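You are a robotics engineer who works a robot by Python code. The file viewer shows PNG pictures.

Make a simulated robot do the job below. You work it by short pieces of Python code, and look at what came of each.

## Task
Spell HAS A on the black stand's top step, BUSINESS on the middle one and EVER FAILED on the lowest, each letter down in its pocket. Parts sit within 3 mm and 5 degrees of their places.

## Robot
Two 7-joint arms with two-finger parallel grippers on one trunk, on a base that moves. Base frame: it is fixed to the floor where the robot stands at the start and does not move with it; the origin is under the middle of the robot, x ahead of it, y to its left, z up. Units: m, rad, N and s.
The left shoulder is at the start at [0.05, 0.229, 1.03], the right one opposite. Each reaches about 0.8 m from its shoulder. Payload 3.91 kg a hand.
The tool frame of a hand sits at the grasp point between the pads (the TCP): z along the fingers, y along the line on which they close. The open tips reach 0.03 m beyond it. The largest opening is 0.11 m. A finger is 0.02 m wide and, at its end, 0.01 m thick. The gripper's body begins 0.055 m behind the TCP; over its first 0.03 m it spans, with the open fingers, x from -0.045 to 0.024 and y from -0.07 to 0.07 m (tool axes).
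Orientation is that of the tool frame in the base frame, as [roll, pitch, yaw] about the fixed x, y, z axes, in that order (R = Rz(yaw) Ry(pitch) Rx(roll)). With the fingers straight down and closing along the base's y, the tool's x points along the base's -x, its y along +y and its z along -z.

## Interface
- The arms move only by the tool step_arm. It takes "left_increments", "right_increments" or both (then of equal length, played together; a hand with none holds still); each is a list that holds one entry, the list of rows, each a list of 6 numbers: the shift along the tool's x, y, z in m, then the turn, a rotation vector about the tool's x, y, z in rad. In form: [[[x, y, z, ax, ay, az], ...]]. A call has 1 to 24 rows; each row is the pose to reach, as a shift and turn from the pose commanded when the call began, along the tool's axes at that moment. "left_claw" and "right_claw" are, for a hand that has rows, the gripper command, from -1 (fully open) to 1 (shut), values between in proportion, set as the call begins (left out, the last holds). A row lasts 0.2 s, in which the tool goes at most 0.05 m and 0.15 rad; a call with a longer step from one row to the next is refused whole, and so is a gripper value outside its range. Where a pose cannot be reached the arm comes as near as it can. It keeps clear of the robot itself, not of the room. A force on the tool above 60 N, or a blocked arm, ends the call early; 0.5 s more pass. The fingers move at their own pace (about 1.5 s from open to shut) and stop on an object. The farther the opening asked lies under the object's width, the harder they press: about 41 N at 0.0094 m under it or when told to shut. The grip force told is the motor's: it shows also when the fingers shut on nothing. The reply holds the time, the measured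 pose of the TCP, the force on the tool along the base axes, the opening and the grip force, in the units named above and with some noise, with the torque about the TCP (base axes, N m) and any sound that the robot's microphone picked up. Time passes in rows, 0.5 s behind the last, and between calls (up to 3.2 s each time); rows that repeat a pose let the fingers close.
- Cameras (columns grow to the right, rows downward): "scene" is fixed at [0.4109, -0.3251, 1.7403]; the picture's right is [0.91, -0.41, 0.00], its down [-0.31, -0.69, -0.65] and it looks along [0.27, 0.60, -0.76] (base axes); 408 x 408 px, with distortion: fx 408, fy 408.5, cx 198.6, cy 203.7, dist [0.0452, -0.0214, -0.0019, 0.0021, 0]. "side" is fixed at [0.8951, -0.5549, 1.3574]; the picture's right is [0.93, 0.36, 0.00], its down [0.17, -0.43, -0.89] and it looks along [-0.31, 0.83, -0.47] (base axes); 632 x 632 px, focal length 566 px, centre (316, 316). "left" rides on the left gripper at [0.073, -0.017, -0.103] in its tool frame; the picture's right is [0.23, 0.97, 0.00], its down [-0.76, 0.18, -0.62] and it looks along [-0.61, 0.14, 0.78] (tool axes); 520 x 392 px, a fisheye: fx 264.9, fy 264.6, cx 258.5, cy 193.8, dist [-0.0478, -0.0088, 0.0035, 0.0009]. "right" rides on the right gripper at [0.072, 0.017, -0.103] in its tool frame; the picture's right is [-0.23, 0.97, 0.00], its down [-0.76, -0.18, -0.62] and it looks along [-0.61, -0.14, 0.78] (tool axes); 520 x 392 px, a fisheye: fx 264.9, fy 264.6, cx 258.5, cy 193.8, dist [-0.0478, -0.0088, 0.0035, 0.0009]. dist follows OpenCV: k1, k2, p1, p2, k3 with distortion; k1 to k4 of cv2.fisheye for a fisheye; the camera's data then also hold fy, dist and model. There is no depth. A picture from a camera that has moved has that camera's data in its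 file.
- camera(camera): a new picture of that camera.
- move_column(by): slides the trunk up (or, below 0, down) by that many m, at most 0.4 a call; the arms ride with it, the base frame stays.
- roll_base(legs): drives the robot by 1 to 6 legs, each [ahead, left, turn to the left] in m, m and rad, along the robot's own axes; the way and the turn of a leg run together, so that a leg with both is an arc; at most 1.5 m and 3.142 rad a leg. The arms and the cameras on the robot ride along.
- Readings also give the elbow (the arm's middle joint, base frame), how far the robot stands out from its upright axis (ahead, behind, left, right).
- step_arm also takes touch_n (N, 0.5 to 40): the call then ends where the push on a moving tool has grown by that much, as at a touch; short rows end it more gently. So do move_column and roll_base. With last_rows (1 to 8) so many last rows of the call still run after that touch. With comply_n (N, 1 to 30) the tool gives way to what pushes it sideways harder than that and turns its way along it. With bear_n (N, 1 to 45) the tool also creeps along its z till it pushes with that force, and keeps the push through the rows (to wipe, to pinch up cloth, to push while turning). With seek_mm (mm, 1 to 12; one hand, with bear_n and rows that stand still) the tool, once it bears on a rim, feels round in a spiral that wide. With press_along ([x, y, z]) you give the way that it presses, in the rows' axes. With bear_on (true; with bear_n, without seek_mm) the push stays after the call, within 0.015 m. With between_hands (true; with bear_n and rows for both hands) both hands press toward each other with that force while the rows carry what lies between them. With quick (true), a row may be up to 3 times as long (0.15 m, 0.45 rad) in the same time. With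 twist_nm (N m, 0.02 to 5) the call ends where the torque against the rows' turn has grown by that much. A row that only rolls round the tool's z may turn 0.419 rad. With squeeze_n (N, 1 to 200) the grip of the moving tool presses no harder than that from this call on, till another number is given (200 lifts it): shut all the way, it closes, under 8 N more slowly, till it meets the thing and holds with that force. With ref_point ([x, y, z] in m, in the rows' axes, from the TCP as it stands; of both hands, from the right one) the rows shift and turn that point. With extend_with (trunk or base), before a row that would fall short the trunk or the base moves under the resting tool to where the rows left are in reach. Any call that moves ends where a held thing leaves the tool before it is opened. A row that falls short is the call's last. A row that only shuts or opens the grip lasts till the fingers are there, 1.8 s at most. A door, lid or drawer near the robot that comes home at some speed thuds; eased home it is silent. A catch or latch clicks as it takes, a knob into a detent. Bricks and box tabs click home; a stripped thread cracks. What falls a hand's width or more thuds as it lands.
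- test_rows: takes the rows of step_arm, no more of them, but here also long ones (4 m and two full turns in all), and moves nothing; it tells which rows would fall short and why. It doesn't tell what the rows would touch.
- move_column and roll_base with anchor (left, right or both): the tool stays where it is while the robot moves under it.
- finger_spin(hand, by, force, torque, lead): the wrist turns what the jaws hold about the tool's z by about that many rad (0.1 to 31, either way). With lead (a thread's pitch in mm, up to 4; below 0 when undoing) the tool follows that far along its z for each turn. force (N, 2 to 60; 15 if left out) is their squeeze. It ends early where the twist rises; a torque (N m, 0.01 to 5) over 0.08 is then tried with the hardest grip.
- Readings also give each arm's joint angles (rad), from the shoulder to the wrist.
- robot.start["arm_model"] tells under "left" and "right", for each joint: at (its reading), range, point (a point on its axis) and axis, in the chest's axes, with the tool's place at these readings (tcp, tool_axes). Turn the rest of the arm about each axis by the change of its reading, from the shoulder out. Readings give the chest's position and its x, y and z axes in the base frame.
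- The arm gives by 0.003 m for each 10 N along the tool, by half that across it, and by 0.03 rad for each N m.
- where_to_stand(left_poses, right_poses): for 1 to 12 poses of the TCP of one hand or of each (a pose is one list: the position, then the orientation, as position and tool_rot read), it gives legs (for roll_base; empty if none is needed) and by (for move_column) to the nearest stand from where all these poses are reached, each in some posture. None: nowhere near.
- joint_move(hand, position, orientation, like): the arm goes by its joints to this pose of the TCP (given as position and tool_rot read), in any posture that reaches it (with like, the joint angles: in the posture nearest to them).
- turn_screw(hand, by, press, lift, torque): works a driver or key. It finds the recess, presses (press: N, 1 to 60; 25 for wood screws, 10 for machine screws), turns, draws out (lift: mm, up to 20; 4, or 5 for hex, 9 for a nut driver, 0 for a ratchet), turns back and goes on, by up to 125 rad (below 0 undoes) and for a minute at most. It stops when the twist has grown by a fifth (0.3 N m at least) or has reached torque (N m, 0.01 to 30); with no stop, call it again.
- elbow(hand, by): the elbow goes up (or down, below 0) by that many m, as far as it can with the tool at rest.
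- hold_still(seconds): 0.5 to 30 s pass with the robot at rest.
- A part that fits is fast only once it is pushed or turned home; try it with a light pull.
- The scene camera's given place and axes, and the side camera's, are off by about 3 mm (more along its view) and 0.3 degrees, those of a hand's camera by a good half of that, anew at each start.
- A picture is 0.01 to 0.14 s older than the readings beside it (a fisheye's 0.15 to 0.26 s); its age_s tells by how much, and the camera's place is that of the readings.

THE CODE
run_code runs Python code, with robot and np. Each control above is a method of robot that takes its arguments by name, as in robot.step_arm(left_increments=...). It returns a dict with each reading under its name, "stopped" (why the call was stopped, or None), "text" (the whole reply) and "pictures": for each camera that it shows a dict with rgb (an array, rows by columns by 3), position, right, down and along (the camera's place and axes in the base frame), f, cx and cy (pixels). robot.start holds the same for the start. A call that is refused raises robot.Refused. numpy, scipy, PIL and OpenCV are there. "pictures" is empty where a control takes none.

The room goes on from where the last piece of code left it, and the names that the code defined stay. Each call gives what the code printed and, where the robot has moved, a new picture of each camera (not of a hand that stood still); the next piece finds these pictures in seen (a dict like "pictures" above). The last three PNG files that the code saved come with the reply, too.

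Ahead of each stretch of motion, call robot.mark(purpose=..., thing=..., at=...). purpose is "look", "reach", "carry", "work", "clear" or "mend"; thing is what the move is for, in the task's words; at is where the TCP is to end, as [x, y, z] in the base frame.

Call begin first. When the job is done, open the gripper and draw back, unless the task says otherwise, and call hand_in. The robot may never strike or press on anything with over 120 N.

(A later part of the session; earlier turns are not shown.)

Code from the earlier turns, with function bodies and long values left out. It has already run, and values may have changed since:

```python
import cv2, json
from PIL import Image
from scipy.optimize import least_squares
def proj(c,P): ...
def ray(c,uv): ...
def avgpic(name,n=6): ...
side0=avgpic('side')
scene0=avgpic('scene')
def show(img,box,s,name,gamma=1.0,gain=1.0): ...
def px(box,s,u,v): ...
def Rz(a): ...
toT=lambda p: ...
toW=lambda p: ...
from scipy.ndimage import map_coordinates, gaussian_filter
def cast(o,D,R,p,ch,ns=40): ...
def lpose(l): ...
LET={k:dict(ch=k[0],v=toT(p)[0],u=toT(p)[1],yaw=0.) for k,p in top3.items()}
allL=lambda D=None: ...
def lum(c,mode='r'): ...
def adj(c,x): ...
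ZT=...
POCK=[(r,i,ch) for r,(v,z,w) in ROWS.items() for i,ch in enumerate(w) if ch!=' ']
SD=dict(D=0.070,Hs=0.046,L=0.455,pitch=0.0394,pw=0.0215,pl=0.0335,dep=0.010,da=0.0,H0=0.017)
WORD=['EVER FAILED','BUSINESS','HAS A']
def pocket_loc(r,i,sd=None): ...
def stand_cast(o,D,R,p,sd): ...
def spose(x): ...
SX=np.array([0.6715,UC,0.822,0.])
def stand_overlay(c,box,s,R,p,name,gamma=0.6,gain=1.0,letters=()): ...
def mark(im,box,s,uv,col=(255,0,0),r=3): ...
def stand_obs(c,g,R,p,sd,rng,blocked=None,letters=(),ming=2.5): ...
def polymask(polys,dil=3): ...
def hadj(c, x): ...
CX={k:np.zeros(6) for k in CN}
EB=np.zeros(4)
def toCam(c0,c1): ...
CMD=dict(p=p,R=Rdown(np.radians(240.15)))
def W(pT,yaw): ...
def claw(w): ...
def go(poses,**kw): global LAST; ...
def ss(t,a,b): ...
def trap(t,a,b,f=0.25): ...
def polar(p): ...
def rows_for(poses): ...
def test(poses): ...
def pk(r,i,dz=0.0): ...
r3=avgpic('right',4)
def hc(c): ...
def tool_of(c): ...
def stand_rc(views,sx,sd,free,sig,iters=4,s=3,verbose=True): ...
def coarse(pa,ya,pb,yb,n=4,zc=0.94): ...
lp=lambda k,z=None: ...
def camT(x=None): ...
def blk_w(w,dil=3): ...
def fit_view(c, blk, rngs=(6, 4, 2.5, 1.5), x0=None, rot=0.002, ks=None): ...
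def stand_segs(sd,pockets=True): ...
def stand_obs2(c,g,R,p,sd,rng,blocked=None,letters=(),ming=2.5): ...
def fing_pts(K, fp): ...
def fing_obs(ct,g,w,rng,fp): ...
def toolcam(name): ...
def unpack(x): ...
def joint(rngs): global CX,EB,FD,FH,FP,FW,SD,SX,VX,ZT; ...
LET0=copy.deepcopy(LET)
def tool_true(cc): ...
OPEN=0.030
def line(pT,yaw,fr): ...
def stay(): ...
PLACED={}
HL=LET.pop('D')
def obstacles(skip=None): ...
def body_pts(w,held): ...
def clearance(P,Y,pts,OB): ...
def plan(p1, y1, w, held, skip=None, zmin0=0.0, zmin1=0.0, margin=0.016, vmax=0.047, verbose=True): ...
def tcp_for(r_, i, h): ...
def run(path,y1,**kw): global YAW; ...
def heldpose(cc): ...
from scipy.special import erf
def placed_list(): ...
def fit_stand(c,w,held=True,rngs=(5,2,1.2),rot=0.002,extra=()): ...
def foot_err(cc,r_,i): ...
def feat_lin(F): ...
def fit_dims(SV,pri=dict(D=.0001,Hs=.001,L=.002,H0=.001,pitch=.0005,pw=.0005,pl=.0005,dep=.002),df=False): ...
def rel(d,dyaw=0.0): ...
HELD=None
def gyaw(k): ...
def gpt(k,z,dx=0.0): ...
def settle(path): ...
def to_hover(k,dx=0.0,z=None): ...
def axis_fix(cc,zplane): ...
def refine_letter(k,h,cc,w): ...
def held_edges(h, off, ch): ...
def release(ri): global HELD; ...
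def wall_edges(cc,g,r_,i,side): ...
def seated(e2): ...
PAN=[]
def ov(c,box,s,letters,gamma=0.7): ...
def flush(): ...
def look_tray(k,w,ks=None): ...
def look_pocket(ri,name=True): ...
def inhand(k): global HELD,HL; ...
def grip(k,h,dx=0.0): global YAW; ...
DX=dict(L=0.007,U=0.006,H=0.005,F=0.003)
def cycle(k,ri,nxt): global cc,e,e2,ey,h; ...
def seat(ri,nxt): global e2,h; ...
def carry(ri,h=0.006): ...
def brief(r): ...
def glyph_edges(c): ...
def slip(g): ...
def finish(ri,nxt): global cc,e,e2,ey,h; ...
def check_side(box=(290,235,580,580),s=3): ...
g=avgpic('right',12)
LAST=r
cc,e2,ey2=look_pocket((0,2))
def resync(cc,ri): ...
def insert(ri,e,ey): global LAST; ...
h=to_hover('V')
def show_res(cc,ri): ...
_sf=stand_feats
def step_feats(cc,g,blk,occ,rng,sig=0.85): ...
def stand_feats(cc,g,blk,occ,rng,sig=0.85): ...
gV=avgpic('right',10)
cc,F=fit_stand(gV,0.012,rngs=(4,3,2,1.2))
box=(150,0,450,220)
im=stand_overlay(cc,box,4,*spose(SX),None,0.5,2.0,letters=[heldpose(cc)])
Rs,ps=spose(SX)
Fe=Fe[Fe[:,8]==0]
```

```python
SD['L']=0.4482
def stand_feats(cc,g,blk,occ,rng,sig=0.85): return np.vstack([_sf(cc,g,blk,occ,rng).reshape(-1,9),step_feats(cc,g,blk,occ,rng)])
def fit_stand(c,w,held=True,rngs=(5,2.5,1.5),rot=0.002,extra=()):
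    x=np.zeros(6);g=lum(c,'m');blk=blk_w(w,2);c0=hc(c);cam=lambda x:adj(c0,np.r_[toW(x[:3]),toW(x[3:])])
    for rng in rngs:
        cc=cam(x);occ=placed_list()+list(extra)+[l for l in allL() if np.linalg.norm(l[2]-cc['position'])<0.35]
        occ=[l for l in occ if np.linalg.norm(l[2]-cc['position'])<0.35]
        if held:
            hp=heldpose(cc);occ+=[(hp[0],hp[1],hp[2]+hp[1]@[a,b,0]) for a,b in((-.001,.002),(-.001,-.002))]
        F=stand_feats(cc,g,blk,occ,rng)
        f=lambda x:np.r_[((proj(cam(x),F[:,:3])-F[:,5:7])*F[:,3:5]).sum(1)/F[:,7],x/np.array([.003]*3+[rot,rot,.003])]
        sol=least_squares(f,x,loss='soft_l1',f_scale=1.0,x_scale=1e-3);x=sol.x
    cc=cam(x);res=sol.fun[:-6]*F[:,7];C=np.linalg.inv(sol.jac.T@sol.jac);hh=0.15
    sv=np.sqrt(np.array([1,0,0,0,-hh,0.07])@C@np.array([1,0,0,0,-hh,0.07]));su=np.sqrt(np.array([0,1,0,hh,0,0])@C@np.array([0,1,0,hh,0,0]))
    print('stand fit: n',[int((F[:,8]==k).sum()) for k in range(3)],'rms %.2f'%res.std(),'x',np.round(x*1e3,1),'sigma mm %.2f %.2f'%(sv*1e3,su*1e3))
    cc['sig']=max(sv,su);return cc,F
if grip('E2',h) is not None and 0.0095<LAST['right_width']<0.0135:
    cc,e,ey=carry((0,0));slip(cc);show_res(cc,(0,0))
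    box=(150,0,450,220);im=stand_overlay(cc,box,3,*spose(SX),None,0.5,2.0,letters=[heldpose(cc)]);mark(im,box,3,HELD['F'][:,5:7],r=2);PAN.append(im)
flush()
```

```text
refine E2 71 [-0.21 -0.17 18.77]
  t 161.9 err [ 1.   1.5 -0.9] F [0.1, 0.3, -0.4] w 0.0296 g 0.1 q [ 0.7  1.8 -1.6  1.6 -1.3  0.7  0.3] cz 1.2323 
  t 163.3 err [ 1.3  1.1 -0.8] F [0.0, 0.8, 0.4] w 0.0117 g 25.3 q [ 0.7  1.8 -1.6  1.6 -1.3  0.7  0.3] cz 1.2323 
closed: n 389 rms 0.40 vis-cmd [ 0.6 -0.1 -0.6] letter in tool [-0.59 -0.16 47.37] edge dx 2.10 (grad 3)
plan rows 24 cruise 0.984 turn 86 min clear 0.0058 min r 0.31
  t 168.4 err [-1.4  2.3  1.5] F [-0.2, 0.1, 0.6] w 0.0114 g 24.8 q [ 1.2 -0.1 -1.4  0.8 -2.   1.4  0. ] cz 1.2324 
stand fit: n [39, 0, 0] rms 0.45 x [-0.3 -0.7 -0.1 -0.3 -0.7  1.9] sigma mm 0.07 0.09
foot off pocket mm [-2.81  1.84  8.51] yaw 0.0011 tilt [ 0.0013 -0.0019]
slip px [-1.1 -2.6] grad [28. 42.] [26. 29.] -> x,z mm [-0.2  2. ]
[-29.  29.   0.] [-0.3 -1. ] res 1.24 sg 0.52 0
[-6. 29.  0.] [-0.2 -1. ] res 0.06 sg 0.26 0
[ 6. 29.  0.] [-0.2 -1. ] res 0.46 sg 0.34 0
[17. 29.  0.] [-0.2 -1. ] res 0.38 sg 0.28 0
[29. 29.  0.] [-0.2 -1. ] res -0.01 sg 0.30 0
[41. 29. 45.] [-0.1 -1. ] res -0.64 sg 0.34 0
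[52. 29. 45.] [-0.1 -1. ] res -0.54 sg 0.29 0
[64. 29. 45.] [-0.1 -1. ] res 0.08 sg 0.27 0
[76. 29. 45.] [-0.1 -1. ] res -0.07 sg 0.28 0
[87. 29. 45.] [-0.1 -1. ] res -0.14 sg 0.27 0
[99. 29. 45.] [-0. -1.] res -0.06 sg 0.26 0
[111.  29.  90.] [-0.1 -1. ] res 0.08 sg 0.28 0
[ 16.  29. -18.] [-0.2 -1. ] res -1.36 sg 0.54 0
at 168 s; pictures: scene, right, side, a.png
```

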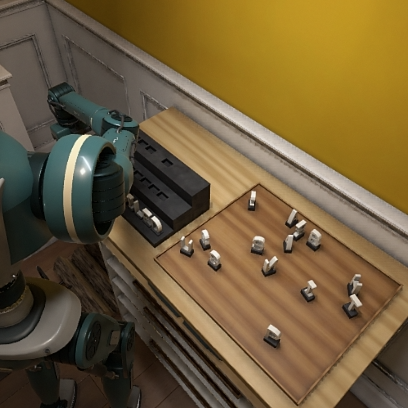

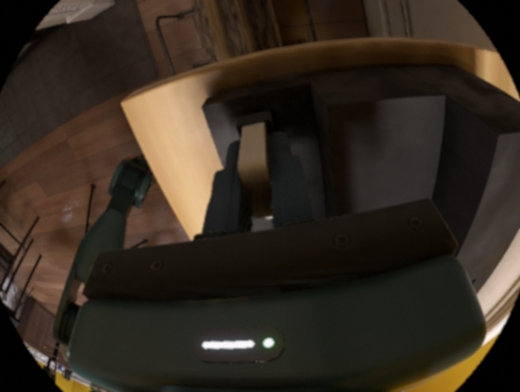

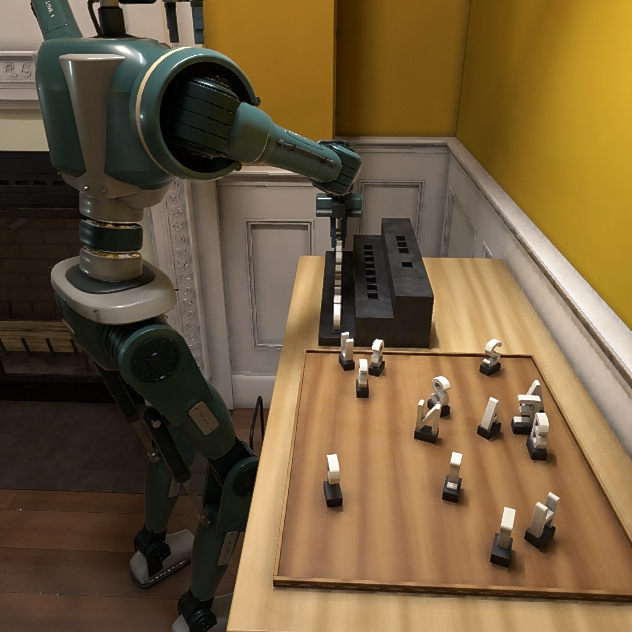

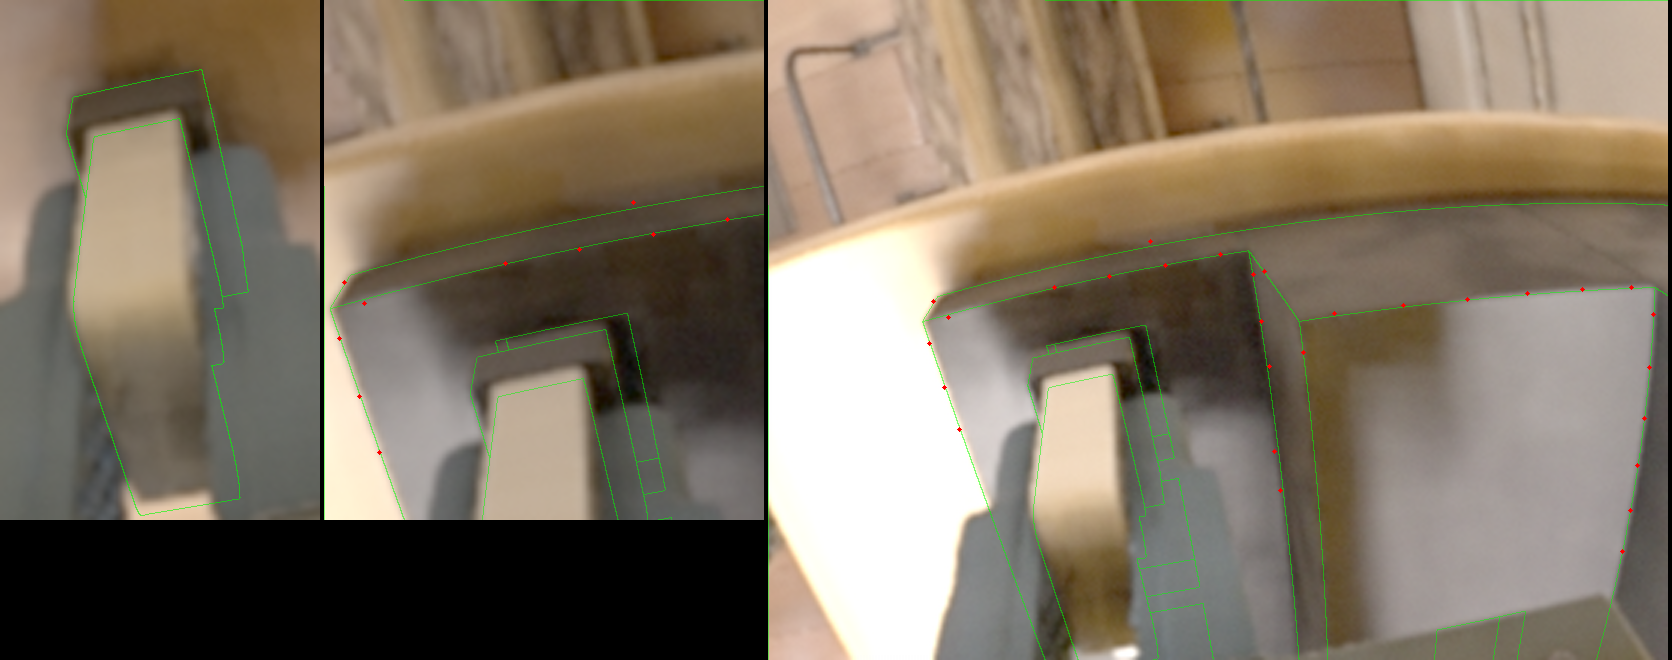

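```python
gE=avgpic('right',10);box=(225,100,290,230)
def withgain(c,k): c=dict(c);c['rgb']=c['rgb']*k;return c
keep=HELD['off'].copy()
HELD['off']=np.array([-0.0005,-0.0002,0.0477]);PAN.append(ov(withgain(hc(g),2),box,7,[heldpose(hc(g))],0.5));print(glyph_edges(g))
HELD['off']=keep
PAN.append(ov(withgain(hc(HELD['h']),1.3),box,7,[heldpose(hc(HELD['h']))],0.5));print(glyph_edges(HELD['h']))
PAN.append(ov(withgain(hc(gE),2),box,7,[heldpose(hc(gE))],0.5));print(glyph_edges(gE));flush()
print(held_edges(gE,HELD['off'],'E'))
```

```text
[[-0.7    17.7243 -1.6334 -0.6808]
 [ 8.     37.7695 -1.5182 -1.4339]]
[[-1.9    27.5855 -1.6436 -0.6892]
 [-2.6    42.4613 -1.5167 -1.4391]]
[[-3.     26.2307 -1.6436 -0.6892]
 [-5.2    29.0229 -1.5167 -1.4391]]
(np.float64(-0.0009268208907735424), np.float32(-0.012246209))
at 168 s; pictures: a.png
```

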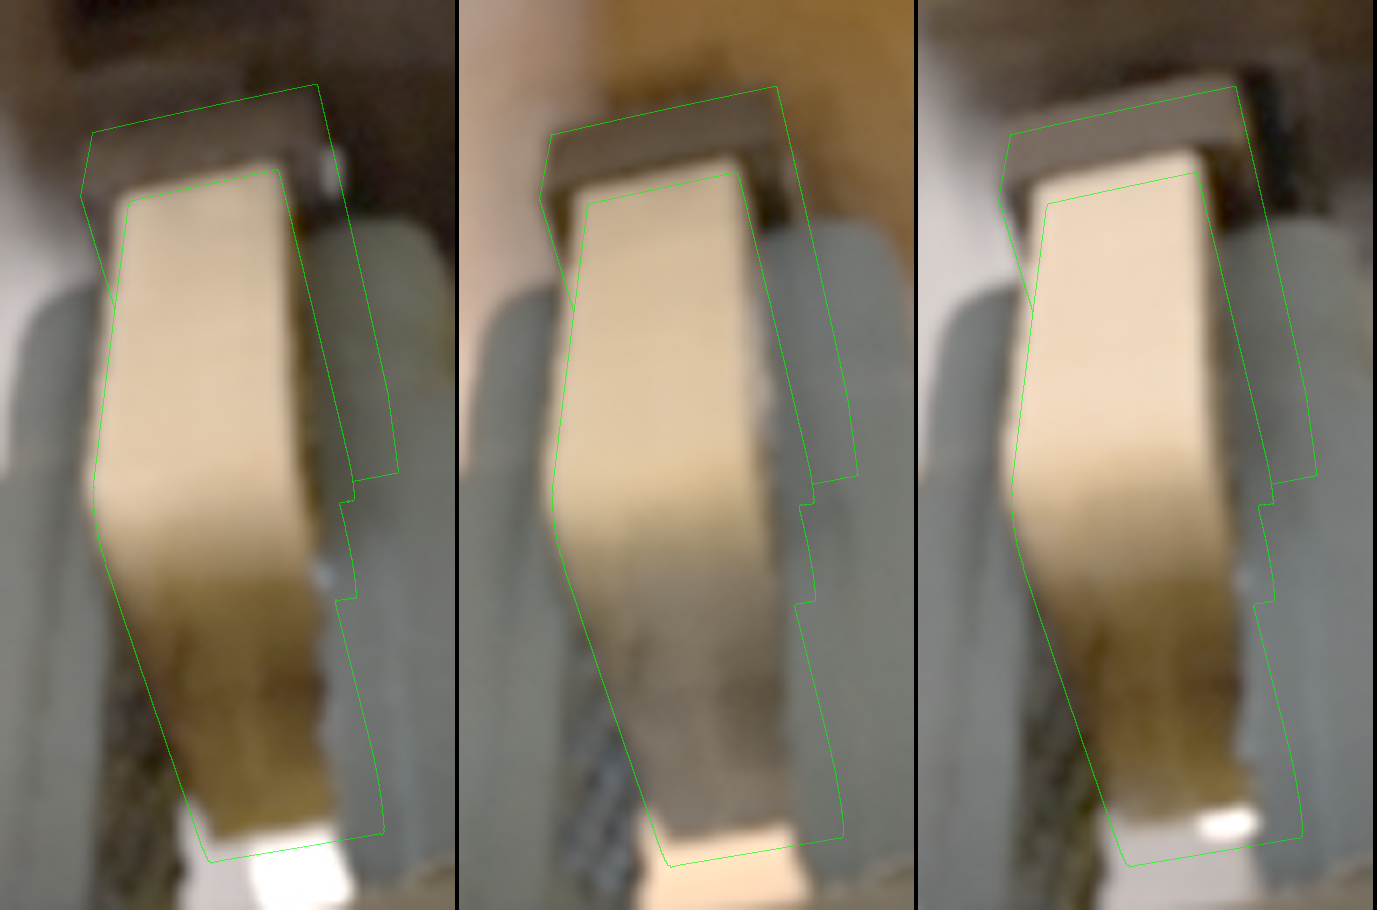

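```python
HELD['off']=np.array([-0.00012,-0.0002,0.0493])
cc,e,ey=look_pocket((0,0),None)
seat((0,0),'S1');flush()
```

```text
stand fit: n [39, 0, 0] rms 0.46 x [-0.3 -0.7 -0.1 -0.4 -0.7  1.9] sigma mm 0.07 0.09
foot off pocket mm [-2.81  2.3   6.58] yaw 0.0011 tilt [ 0.0014 -0.0019]
  t 170.8 err [  1.    0.3 -15.6] F [0.5, 0.2, 0.7] w 0.0114 g 25.1 q [ 1.1 -0.1 -1.4  0.8 -2.   1.4  0. ] cz 1.2324 stopped in row 9 (right hand): the force on the to
stand fit: n [28, 0, 0] rms 0.40 x [-0.7 -0.6 -0.6 -0.1 -0.5  0.9] sigma mm 0.07 0.13
foot off pocket mm [ -0.55  -0.26 -11.51] yaw 0.0000 tilt [ 0.0015 -0.0018]
  t 171.3 err [ 0.4 -0.1 -0.1] F [0.4, 0.9, 0.3] w 0.0303 g 0.1 q [ 1.1 -0.1 -1.4  0.8 -2.   1.4  0. ] cz 1.2324 
plan rows 18 cruise 0.95 turn -22 min clear 0.0046 min r 0.262
  t 175.3 err [ 1.9 -0.5 -0.6] F [-0.3, -0.4, -0.6] w 0.0303 g 0.0 q [ 0.7  1.7 -1.4  2.3 -1.9  1.   0.2] cz 1.2324 
hover S1 n 397 rms 0.33 x [-0.5 -2.2  2.1 -0.3 -0.9 -1.3] vis-cmd [ 0.7 -1.2  0.6] letter in tool [  0.5  -1.1 101.6]
at 175 s; pictures: scene, right, side, a.png
```

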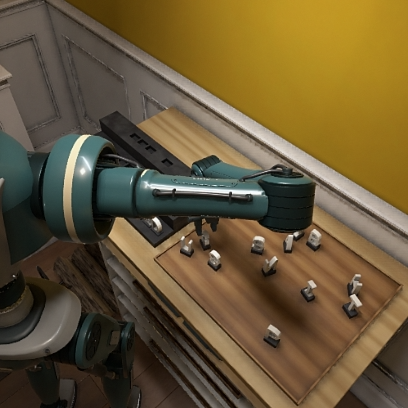

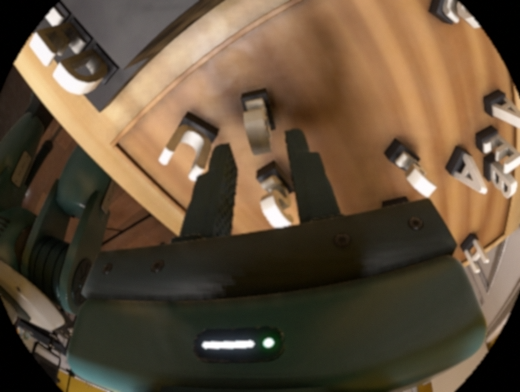

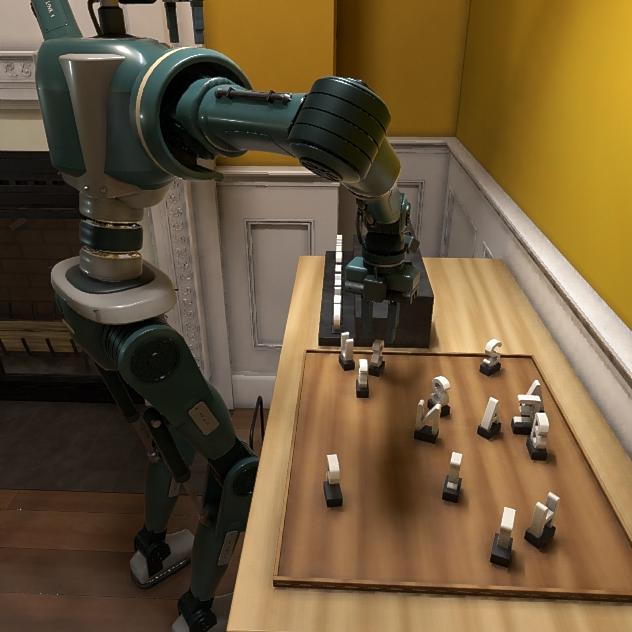

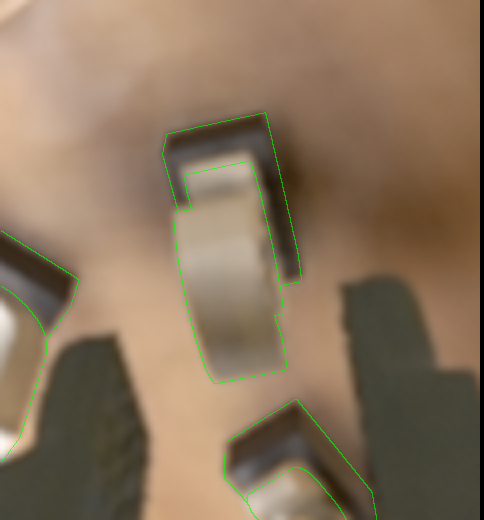

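```python
SA=hadj(side0,CX['side']);SC=hadj(scene0,CX['scene'])
x,n,e_,cch=fit_view(hc(h),blk_w(OPEN),rngs=(5,3,1.5),rot=0.001)
rows=[]
for k in('S1','S2','S3','S4'):
    row=[]
    for c,L_,wd in((SA,LET0,21),(SC,LET0,13),(cch,LET,45)):
        R,p=lpose(L_[k]);uv=proj(c,p+[0,0,0.035])[0];uv=np.clip(uv,wd,np.array(c['rgb'].shape[1::-1])-wd-1);box=(int(uv[0])-wd,int(uv[1])-wd,int(uv[0])+wd,int(uv[1])+wd);s=int(np.ceil(130/wd))
        for flip in(0,1): row.append(cv2.resize(ov(c,box,s,[('S',R@Rz(np.pi*flip),p)],0.9),(250,250),interpolation=cv2.INTER_AREA))
    rows.append(np.hstack(row))
Image.fromarray(np.vstack(rows)).save('a.png')
```

```text
at 175 s; pictures: a.png
```

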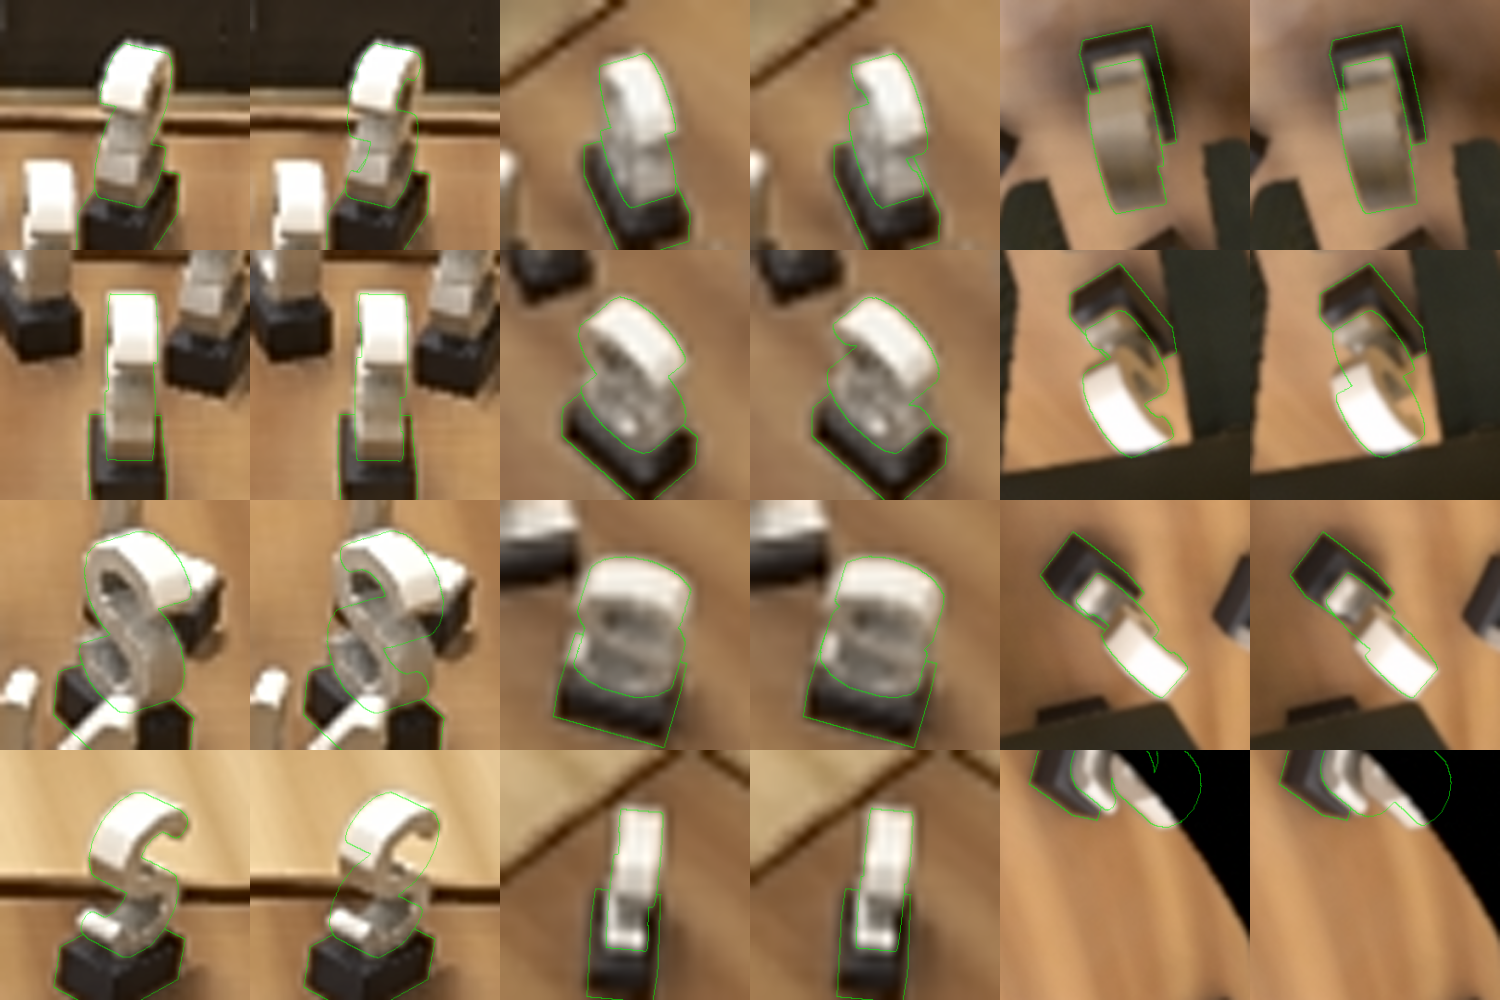

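```python
def finish(ri,nxt):
    global h,cc,e,ey,e2
    o=carry(ri)
    if o is None: print('HALT carry');return
    cc,e,ey=o;d,J,gr=slip(cc)
    if abs(d[0])>0.6:
        s_=np.linalg.solve(J,d)*1e-3
        if abs(s_[0])>0.001 or not 0<s_[1]<0.0042 or gr.min()<10: print('HALT slip');return
        HELD['off']=HELD['off']+[s_[0],0,s_[1]];e,ey,tl=foot_err(cc,*ri);print('after slip',np.round(e*1e3,2))
    if np.abs(e[:2]).max()>0.005 or not 0.002<e[2]<0.011 or cc['sig']>0.0004 or LAST['right_width']<0.0095: print('HALT pocket');return
    seat(ri,nxt)
PRE=np.array([0.0,-0.0012,0])
cycle('S1',(1,7),'S2')
```

```text
refine S1 73 [ 0.07  0.08 13.23]
  t 176.5 err [0.7 1.8 1.5] F [0.4, 0.2, -0.3] w 0.0303 g 0.0 q [ 0.7  1.6 -1.4  2.2 -2.   0.9  0.2] cz 1.2324 
  t 177.5 err [0.7 1.6 1.4] F [-0.5, 0.3, 0.7] w 0.0122 g 24.6 q [ 0.7  1.6 -1.4  2.2 -2.   0.9  0.2] cz 1.2324 
closed: n 259 rms 0.33 vis-cmd [0.6 0.6 0. ] letter in tool [-0.8  -0.32 48.05] edge dx -0.07 (grad 23)
plan rows 12 cruise 0.97 turn 22 min clear 0.006 min r 0.264
  t 180.2 err [-0.8 -1.4 -0.2] F [-0.3, 0.2, -0.4] w 0.0122 g 24.7 q [ 0.9  1.1 -1.2  2.1 -2.   1.5  0.1] cz 1.2337 
stand fit: n [38, 9, 10] rms 0.41 x [ 0.2 -0.5  0.7 -1.  -2.7 -1.7] sigma mm 0.06 0.09
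foot off pocket mm [-1.19 -1.02  7.47] yaw -0.0032 tilt [-0.0015  0.0024]
slip px [-0.4 -1.5] grad [27. 10.] [25. 19.] -> x,z mm [-0.5  1.7]
  t 182.6 err [  0.7   0.2 -16.4] F [0.1, -0.9, 0.6] w 0.0122 g 24.9 q [ 0.9  1.1 -1.2  2.  -2.   1.5  0.1] cz 1.2337 stopped in row 9 (right hand): the force on the to
stand fit: n [27, 8, 9] rms 0.46 x [-0.9 -0.5 -3.1  0.5 -0.6 -0.8] sigma mm 0.06 0.10
foot off pocket mm [ -0.27   0.18 -10.74] yaw -0.0029 tilt [-0.0003  0.001 ]
  t 183.2 err [ 0.9 -1.2  0.3] F [0.0, -0.2, 0.6] w 0.0301 g 0.0 q [ 0.9  1.1 -1.2  2.  -2.   1.5  0.1] cz 1.2337 
plan rows 13 cruise 0.971 turn 1 min clear 0.0047 min r 0.242
  t 186.1 err [-0.  -2.   0.1] F [-0.1, 0.1, -0.3] w 0.0301 g 0.0 q [ 0.7  1.9 -1.5  2.3 -1.9  0.8 -0.3] cz 1.234 
hover S2 n 410 rms 0.36 x [-1.2 -1.5 -0.3 -3.6 -6.5 -0.5] vis-cmd [-0.3 -0.9 -0.4] letter in tool [  1.2   0.  100.6]
at 186 s; pictures: scene, right, side, a.png
```

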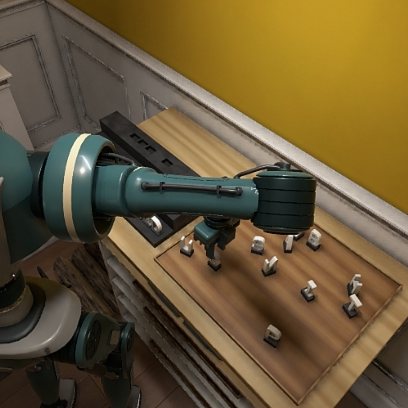

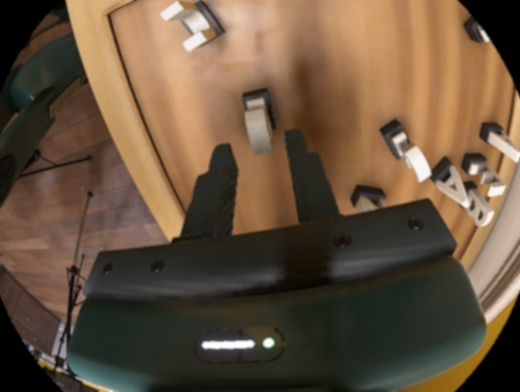

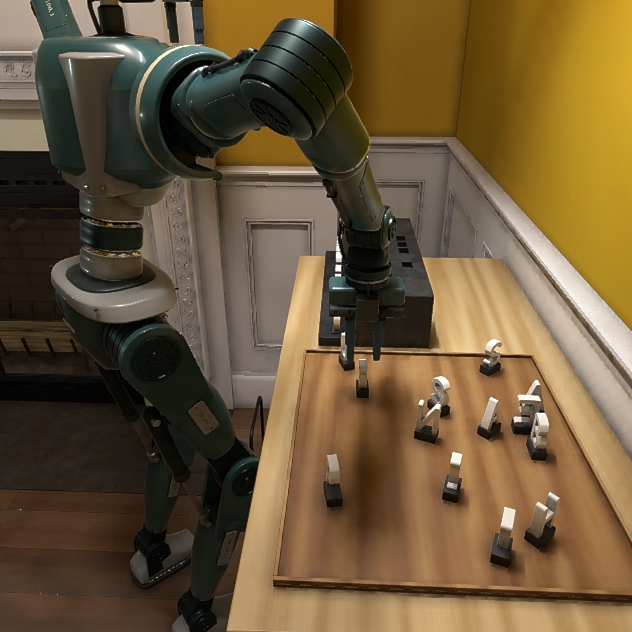

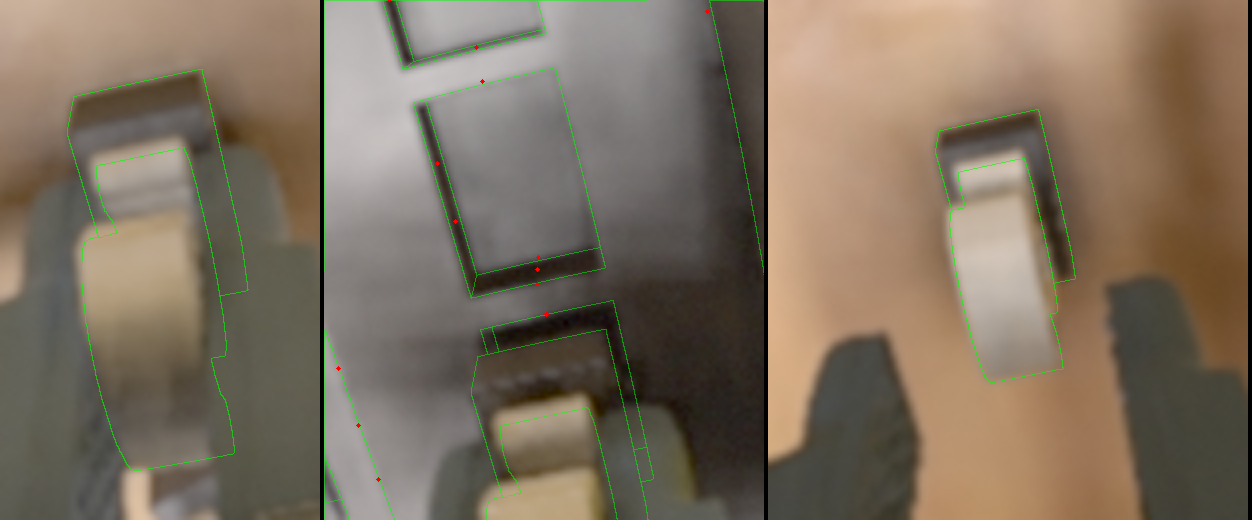

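```python
PRE=np.array([0.0005,-0.0005,0]);cycle('S2',(1,6),'E3')
```

```text
refine S2 79 [ -0.28  -0.09 -16.  ]
  t 187.6 err [1.2 0.4 1.4] F [0.0, -0.5, -0.7] w 0.0301 g 0.1 q [ 0.7  1.8 -1.6  2.2 -2.1  0.7 -0.2] cz 1.234 
  t 188.7 err [1.4 0.6 1.5] F [0.1, 0.9, -0.7] w 0.0118 g 24.7 q [ 0.7  1.8 -1.6  2.2 -2.1  0.7 -0.2] cz 1.234 
closed: n 281 rms 0.32 vis-cmd [0.8 0.9 1.1] letter in tool [-0.94 -0.82 49.13] edge dx -0.14 (grad 24)
plan rows 15 cruise 0.987 turn 0 min clear 0.006 min r 0.242
  t 192.2 err [ 0.7 -0.8  0.6] F [0.0, 0.3, -0.6] w 0.0118 g 24.5 q [ 0.9  1.  -1.2  2.  -2.   1.6  0.1] cz 1.233 
stand fit: n [29, 9, 11] rms 0.46 x [-0.4 -0.2 -1.  -1.7 -0.3  3.1] sigma mm 0.07 0.09
foot off pocket mm [ 0.18 -0.27  5.97] yaw 0.0014 tilt [0.0014 0.0026]
slip px [-0.8  0.2] grad [34. 21.] [27. 33.] -> x,z mm [ 1.2 -1.5]
HALT slip
at 192 s; pictures: scene, right, side, a.png
```

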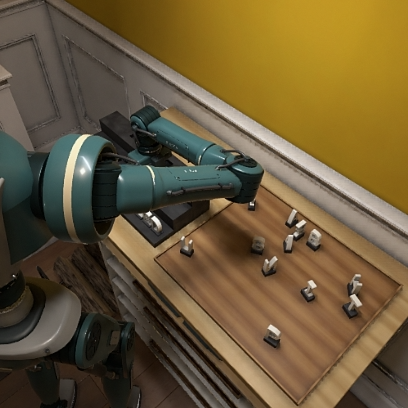

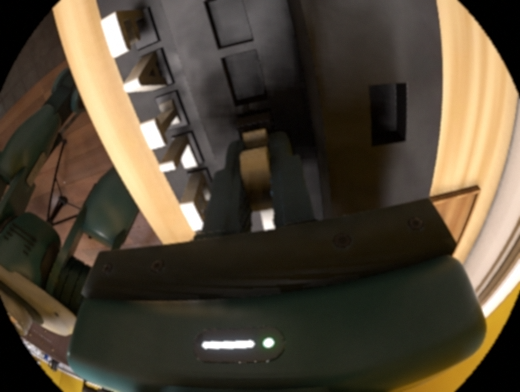

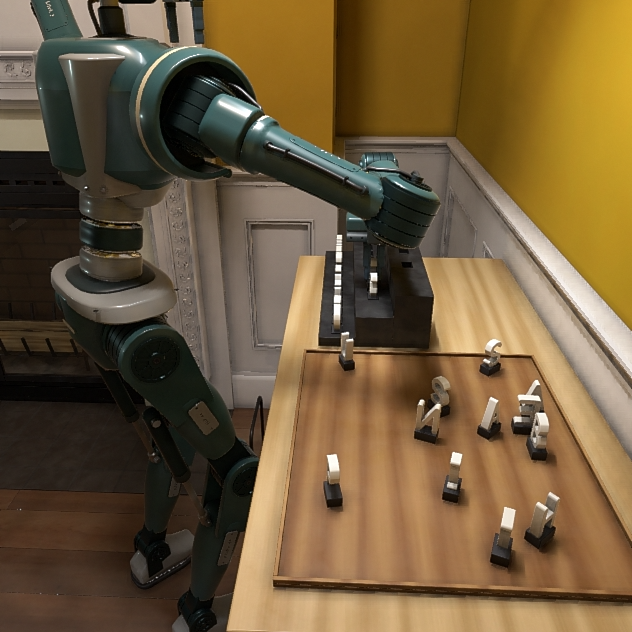

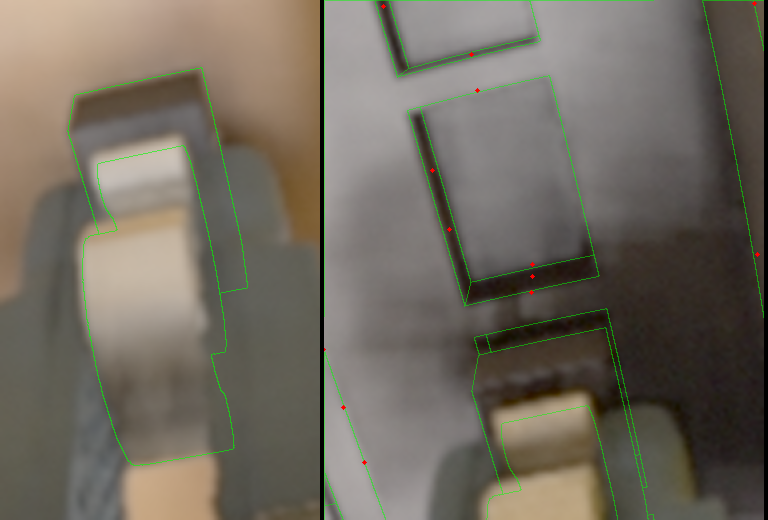

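```python
def finish(ri,nxt):
    global h,cc,e,ey,e2
    o=carry(ri)
    if o is None: print('HALT carry');return
    cc,e,ey=o;d,J,gr=slip(cc);print('elbow',np.round(toT(LAST['right_elbow']),3))
    if abs(d[0])>1.0 or (abs(d[0])>0.6 and -6<d[1]<-1.2):
        s_=np.linalg.solve(J,d)*1e-3
        if abs(s_[0])>0.001 or not 0<s_[1]<0.0042 or gr.min()<10: print('HALT slip');return
        HELD['off']=HELD['off']+[s_[0],0,s_[1]];e,ey,tl=foot_err(cc,*ri);print('after slip',np.round(e*1e3,2))
    if np.abs(e[:2]).max()>0.005 or not 0.002<e[2]<0.011 or cc['sig']>0.0004 or LAST['right_width']<0.0095: print('HALT pocket');return
    seat(ri,nxt)
print(toT(LAST['right_elbow']))
seat((1,6),'E3');flush()
```

```text
[ 0.7573 -0.0486  1.1207]
  t 194.9 err [  0.7   0.4 -15.7] F [0.2, 0.0, 1.2] w 0.0118 g 24.3 q [ 0.9  1.  -1.2  2.  -2.   1.5  0.1] cz 1.233 stopped in row 11 (right hand): the force on the t
stand fit: n [22, 8, 10] rms 0.45 x [ 0.3  0.  -1.3 -2.1 -1.5  1.7] sigma mm 0.06 0.10
foot off pocket mm [ -0.52  -0.18 -10.58] yaw -0.0004 tilt [0.0015 0.004 ]
  t 195.4 err [1.7 0.  0.9] F [0.7, 0.3, -0.3] w 0.0299 g 0.0 q [ 0.9  1.  -1.2  2.  -2.   1.5  0.1] cz 1.233 
plan rows 18 cruise 0.968 turn -94 min clear 0.0047 min r 0.339
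  t 199.3 err [ 1.6  1.  -0.6] F [-0.4, 0.0, -0.9] w 0.0299 g 0.0 q [ 0.7  1.6 -1.2  1.3 -1.4  1.1  0.4] cz 1.2331 
hover E3 n 377 rms 0.34 x [ 0.2 -4.   2.7  0.7  4.8 -3.7] vis-cmd [ 0.8 -2.7  2.4] letter in tool [ -0.7  -2.4 103.4]
at 199 s; pictures: scene, right, side, a.png
```

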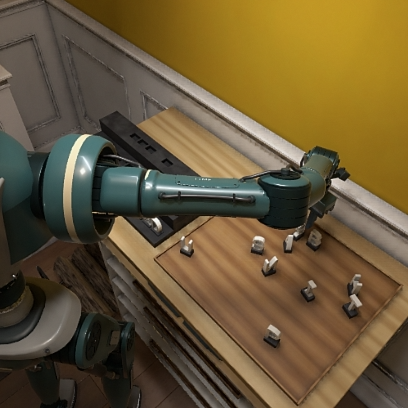

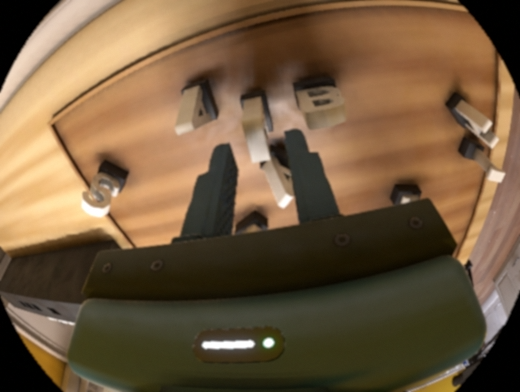

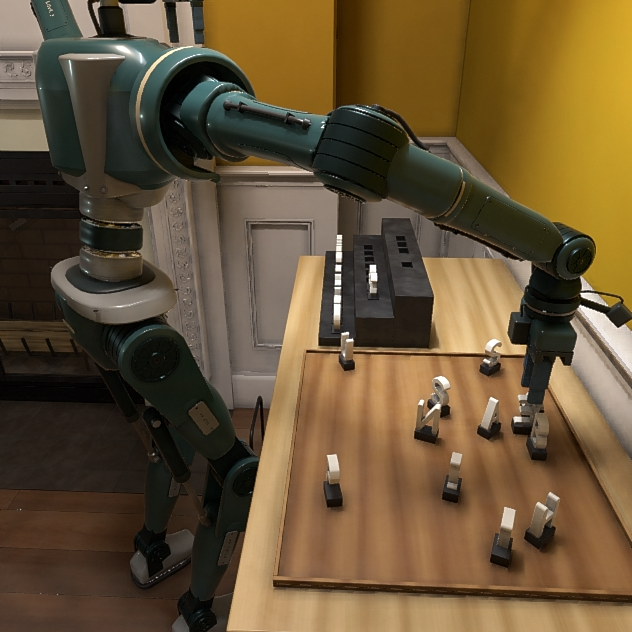

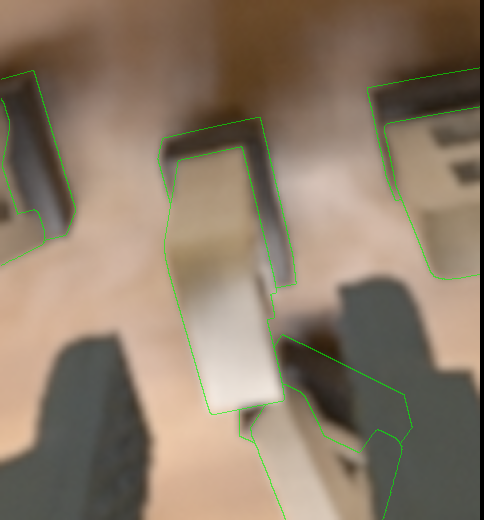

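```python
s_=avgpic('side',2);SA=hadj(s_,CX['side']);SC=hadj(scene0,CX['scene'])
box=(480,200,632,420);im=show(s_['rgb'],box,4,None,0.8)
box2=(200,90,408,300);im2=show(scene0['rgb'],box2,4,None,0.8)
def vz(c,uv):
    d=toT(ray(c,uv)[0]);o=toT(c['position']);return o[[0,2]],d[[0,2]]
def meet(a,b):
    (o1,d1),(o2,d2)=a,b;t=np.linalg.solve(np.c_[d1,-d2],o2-o1);return o1+d1*t[0]
for v,z,col in((1.10,0.98,(255,0,0)),(1.10,0.92,(0,255,0)),(1.14,0.98,(0,0,255)),(1.06,0.80,(0,255,255))):
    P=toW(np.c_[np.full(40,v),np.linspace(-0.4,0.6,40),np.full(40,z)]);mark(im,box,4,proj(SA,P),col,2);mark(im2,box2,4,proj(SC,P),col,2)
PAN+= [im,im2];flush()
```

```text
at 199 s; pictures: a.png
```

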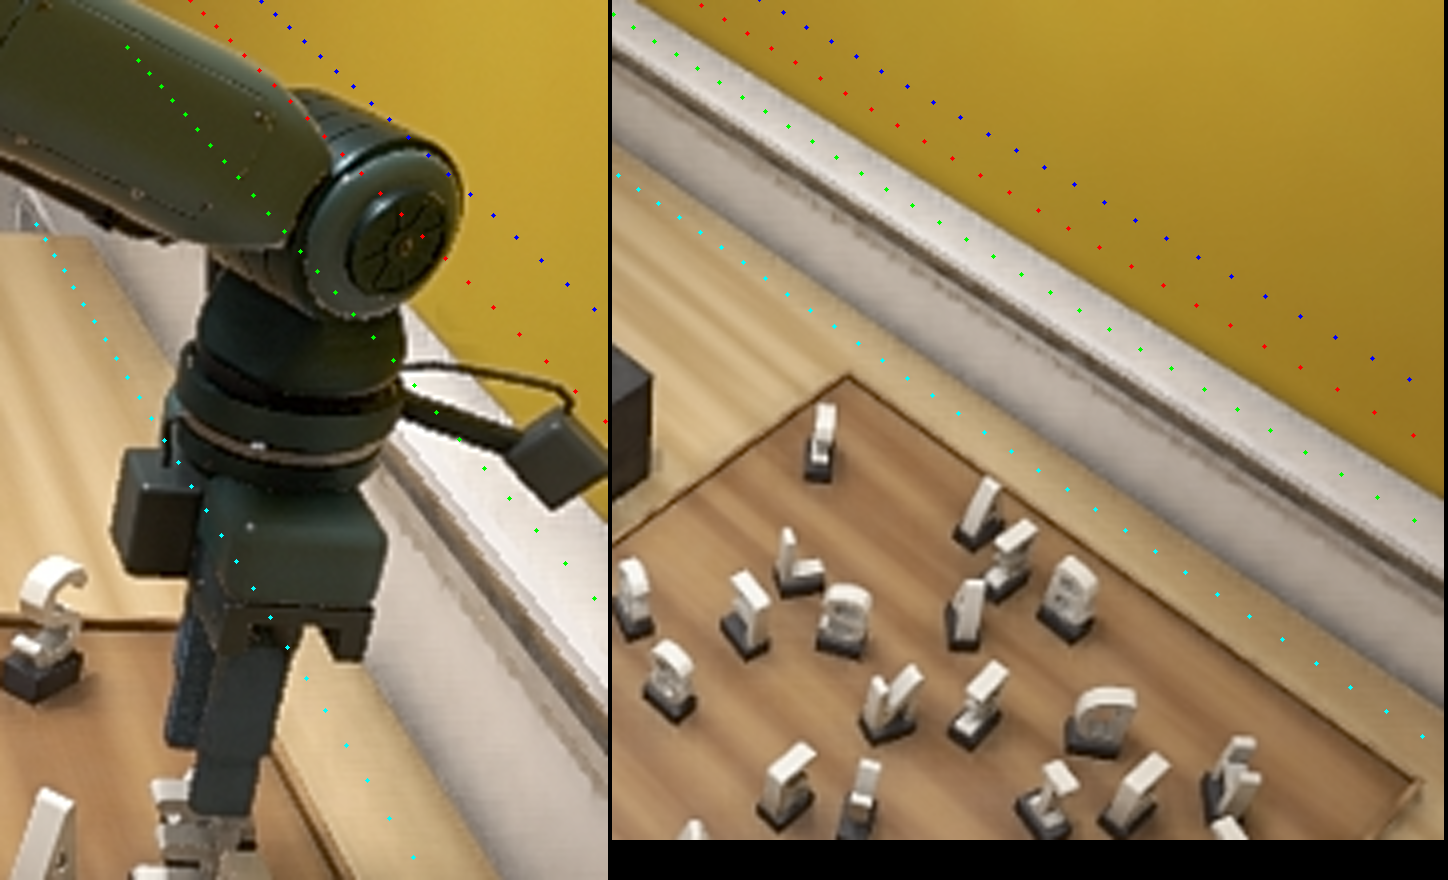

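```python
c3=hc(r3)
print('wall/rail top',meet(vz(SA,px((480,200),4,590,500)),vz(c3,[500,228])),meet(vz(SC,px((200,90),4,1200-612,345)),vz(c3,[500,228])))
box=(400,0,520,300);im=show(r3['rgb'],box,3,None,0.8)
for v,z,col in((1.10,0.92,(0,255,0)),(1.13,0.88,(255,0,0)),(1.16,0.85,(0,0,255)),(1.078,0.80,(0,255,255))):
    P=toW(np.c_[np.full(60,v),np.linspace(-0.2,0.6,60),np.full(60,z)]);mark(im,box,3,proj(c3,P),col,2)
PAN.append(im);flush()
```

```text
wall/rail top [1.098  0.9517] [1.102 0.95 ]
at 199 s; pictures: a.png
```

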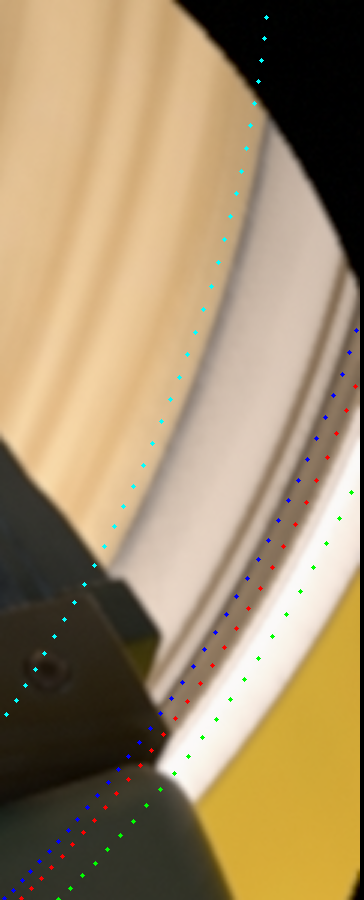

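```python
print('rail front',meet(vz(SA,px((480,200),4,590,690)),vz(c3,[470.7,228])),meet(vz(SC,px((200,90),4,1200-612,418)),vz(c3,[470.7,228])))
pT=toT(CMD['p']);print(pT)
for uv in[(607,480),(553,510),(565,408),(507,465)]:
    o=toT(SA['position']);d=toT(ray(SA,px((480,200),4,*uv))[0]);q=o+d*(-0.141-o[1])/d[1];print(uv,q,q-pT)
```

```text
rail front [1.069  0.9231] [1.0767 0.9188]
[ 0.9535 -0.1219  0.9088]
(607, 480) [ 1.05   -0.141   1.0082] [ 0.0965 -0.0191  0.0994]
(553, 510) [ 1.0357 -0.141   0.9969] [ 0.0823 -0.0191  0.088 ]
(565, 408) [ 1.0305 -0.141   1.0337] [ 0.0771 -0.0191  0.1248]
(507, 465) [ 1.0174 -0.141   1.013 ] [ 0.0639 -0.0191  0.1041]
at 199 s; pictures: none, as the robot has not moved
```

```python
cycle('E3',(1,5),'N')
```

```text
refine E3 61 [-0.38  0.07  1.05]
  t 200.6 err [-0.5  1.5 -2.3] F [-0.2, -0.4, -0.3] w 0.0299 g 0.1 q [ 0.6  1.5 -1.2  1.2 -1.4  1.   0.4] cz 1.2331 
  t 201.7 err [-0.6  1.4 -2.3] F [-0.5, 0.3, 0.1] w 0.0191 g 24.2 q [ 0.6  1.5 -1.2  1.2 -1.4  1.   0.4] cz 1.2331 
closed: n 234 rms 0.38 vis-cmd [ 0.2 -0.3 -1.8] letter in tool [-0.19 -0.27 46.16] edge dx 2.09 (grad 4)
HALT grip
at 202 s; pictures: scene, right, side, a.png
```

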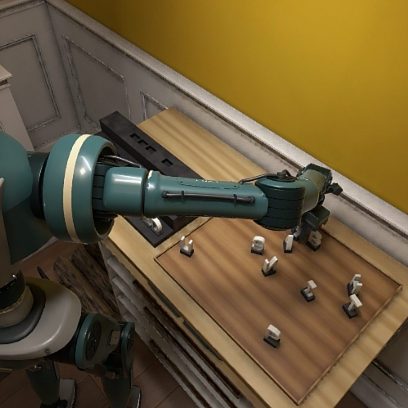

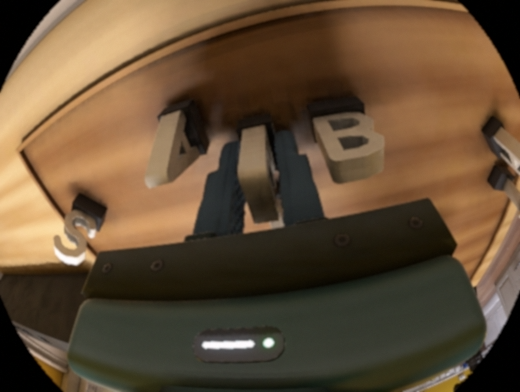

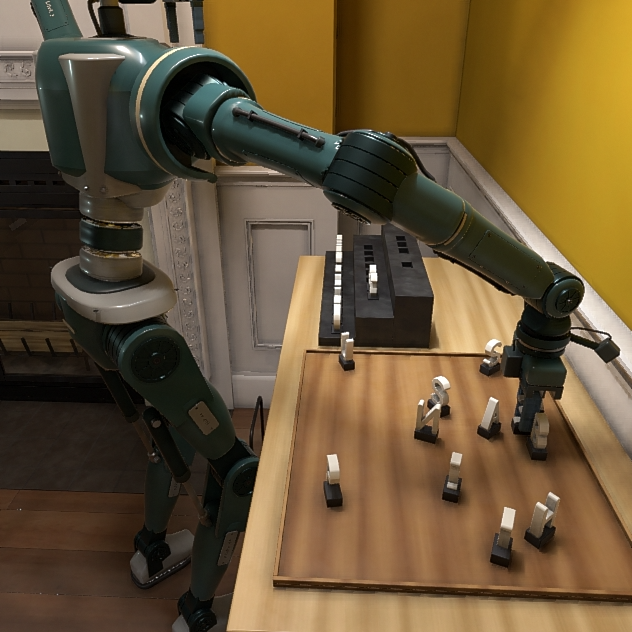

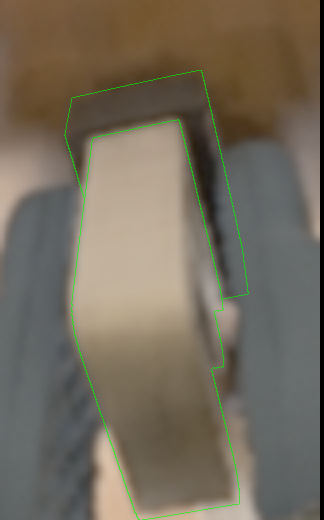

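```python
LET['E3']=HL;HELD=None;ZG=ZT+0.0505
robot.mark(purpose='mend',thing='letter E',at=list(CMD['p']+[0,0,0.004]))
r=go([rel([0,0,0]),rel([0,0,0.002]),rel([0,0,0.004])],right_claw=claw(0.027))
r=go(stay(),right_claw=1,squeeze_n=25);inhand('E3');print(glyph_edges(HELD['h']));flush()
def cycle(k,ri,nxt):
    try:
        assert WORD[ri[0]][ri[1]]==k[0]
        if grip(k,h,DX.get(k,0)) is None: print('HALT descent');return
        if not 0.0095<LAST['right_width']<0.0135 or (HELD['gr']>15 and abs(HELD['dx'])>0.0008) or not 0.046<HELD['off'][2]<0.054: print('HALT grip');return
        finish(ri,nxt)
    finally: flush()
```

```text
t 202.9 err [ 1.   2.4 -1.1] F [1.0, -0.5, 0.0] w 0.027 g 0.0 q [ 0.6  1.5 -1.2  1.2 -1.4  1.   0.4] cz 1.2331 
  t 204.1 err [ 1.2  2.4 -1. ] F [0.4, -0.2, -0.4] w 0.0117 g 24.1 q [ 0.6  1.5 -1.2  1.2 -1.4  1.   0.4] cz 1.233 
closed: n 252 rms 0.40 vis-cmd [ 0.1 -0.2  0.3] letter in tool [-0.34 -0.48 50.45] edge dx 1.60 (grad 4)
[[-0.3    29.0056 -1.6185 -0.6605]
 [-1.     25.9771 -1.5187 -1.3897]]
at 204 s; pictures: scene, right, side, a.png
```

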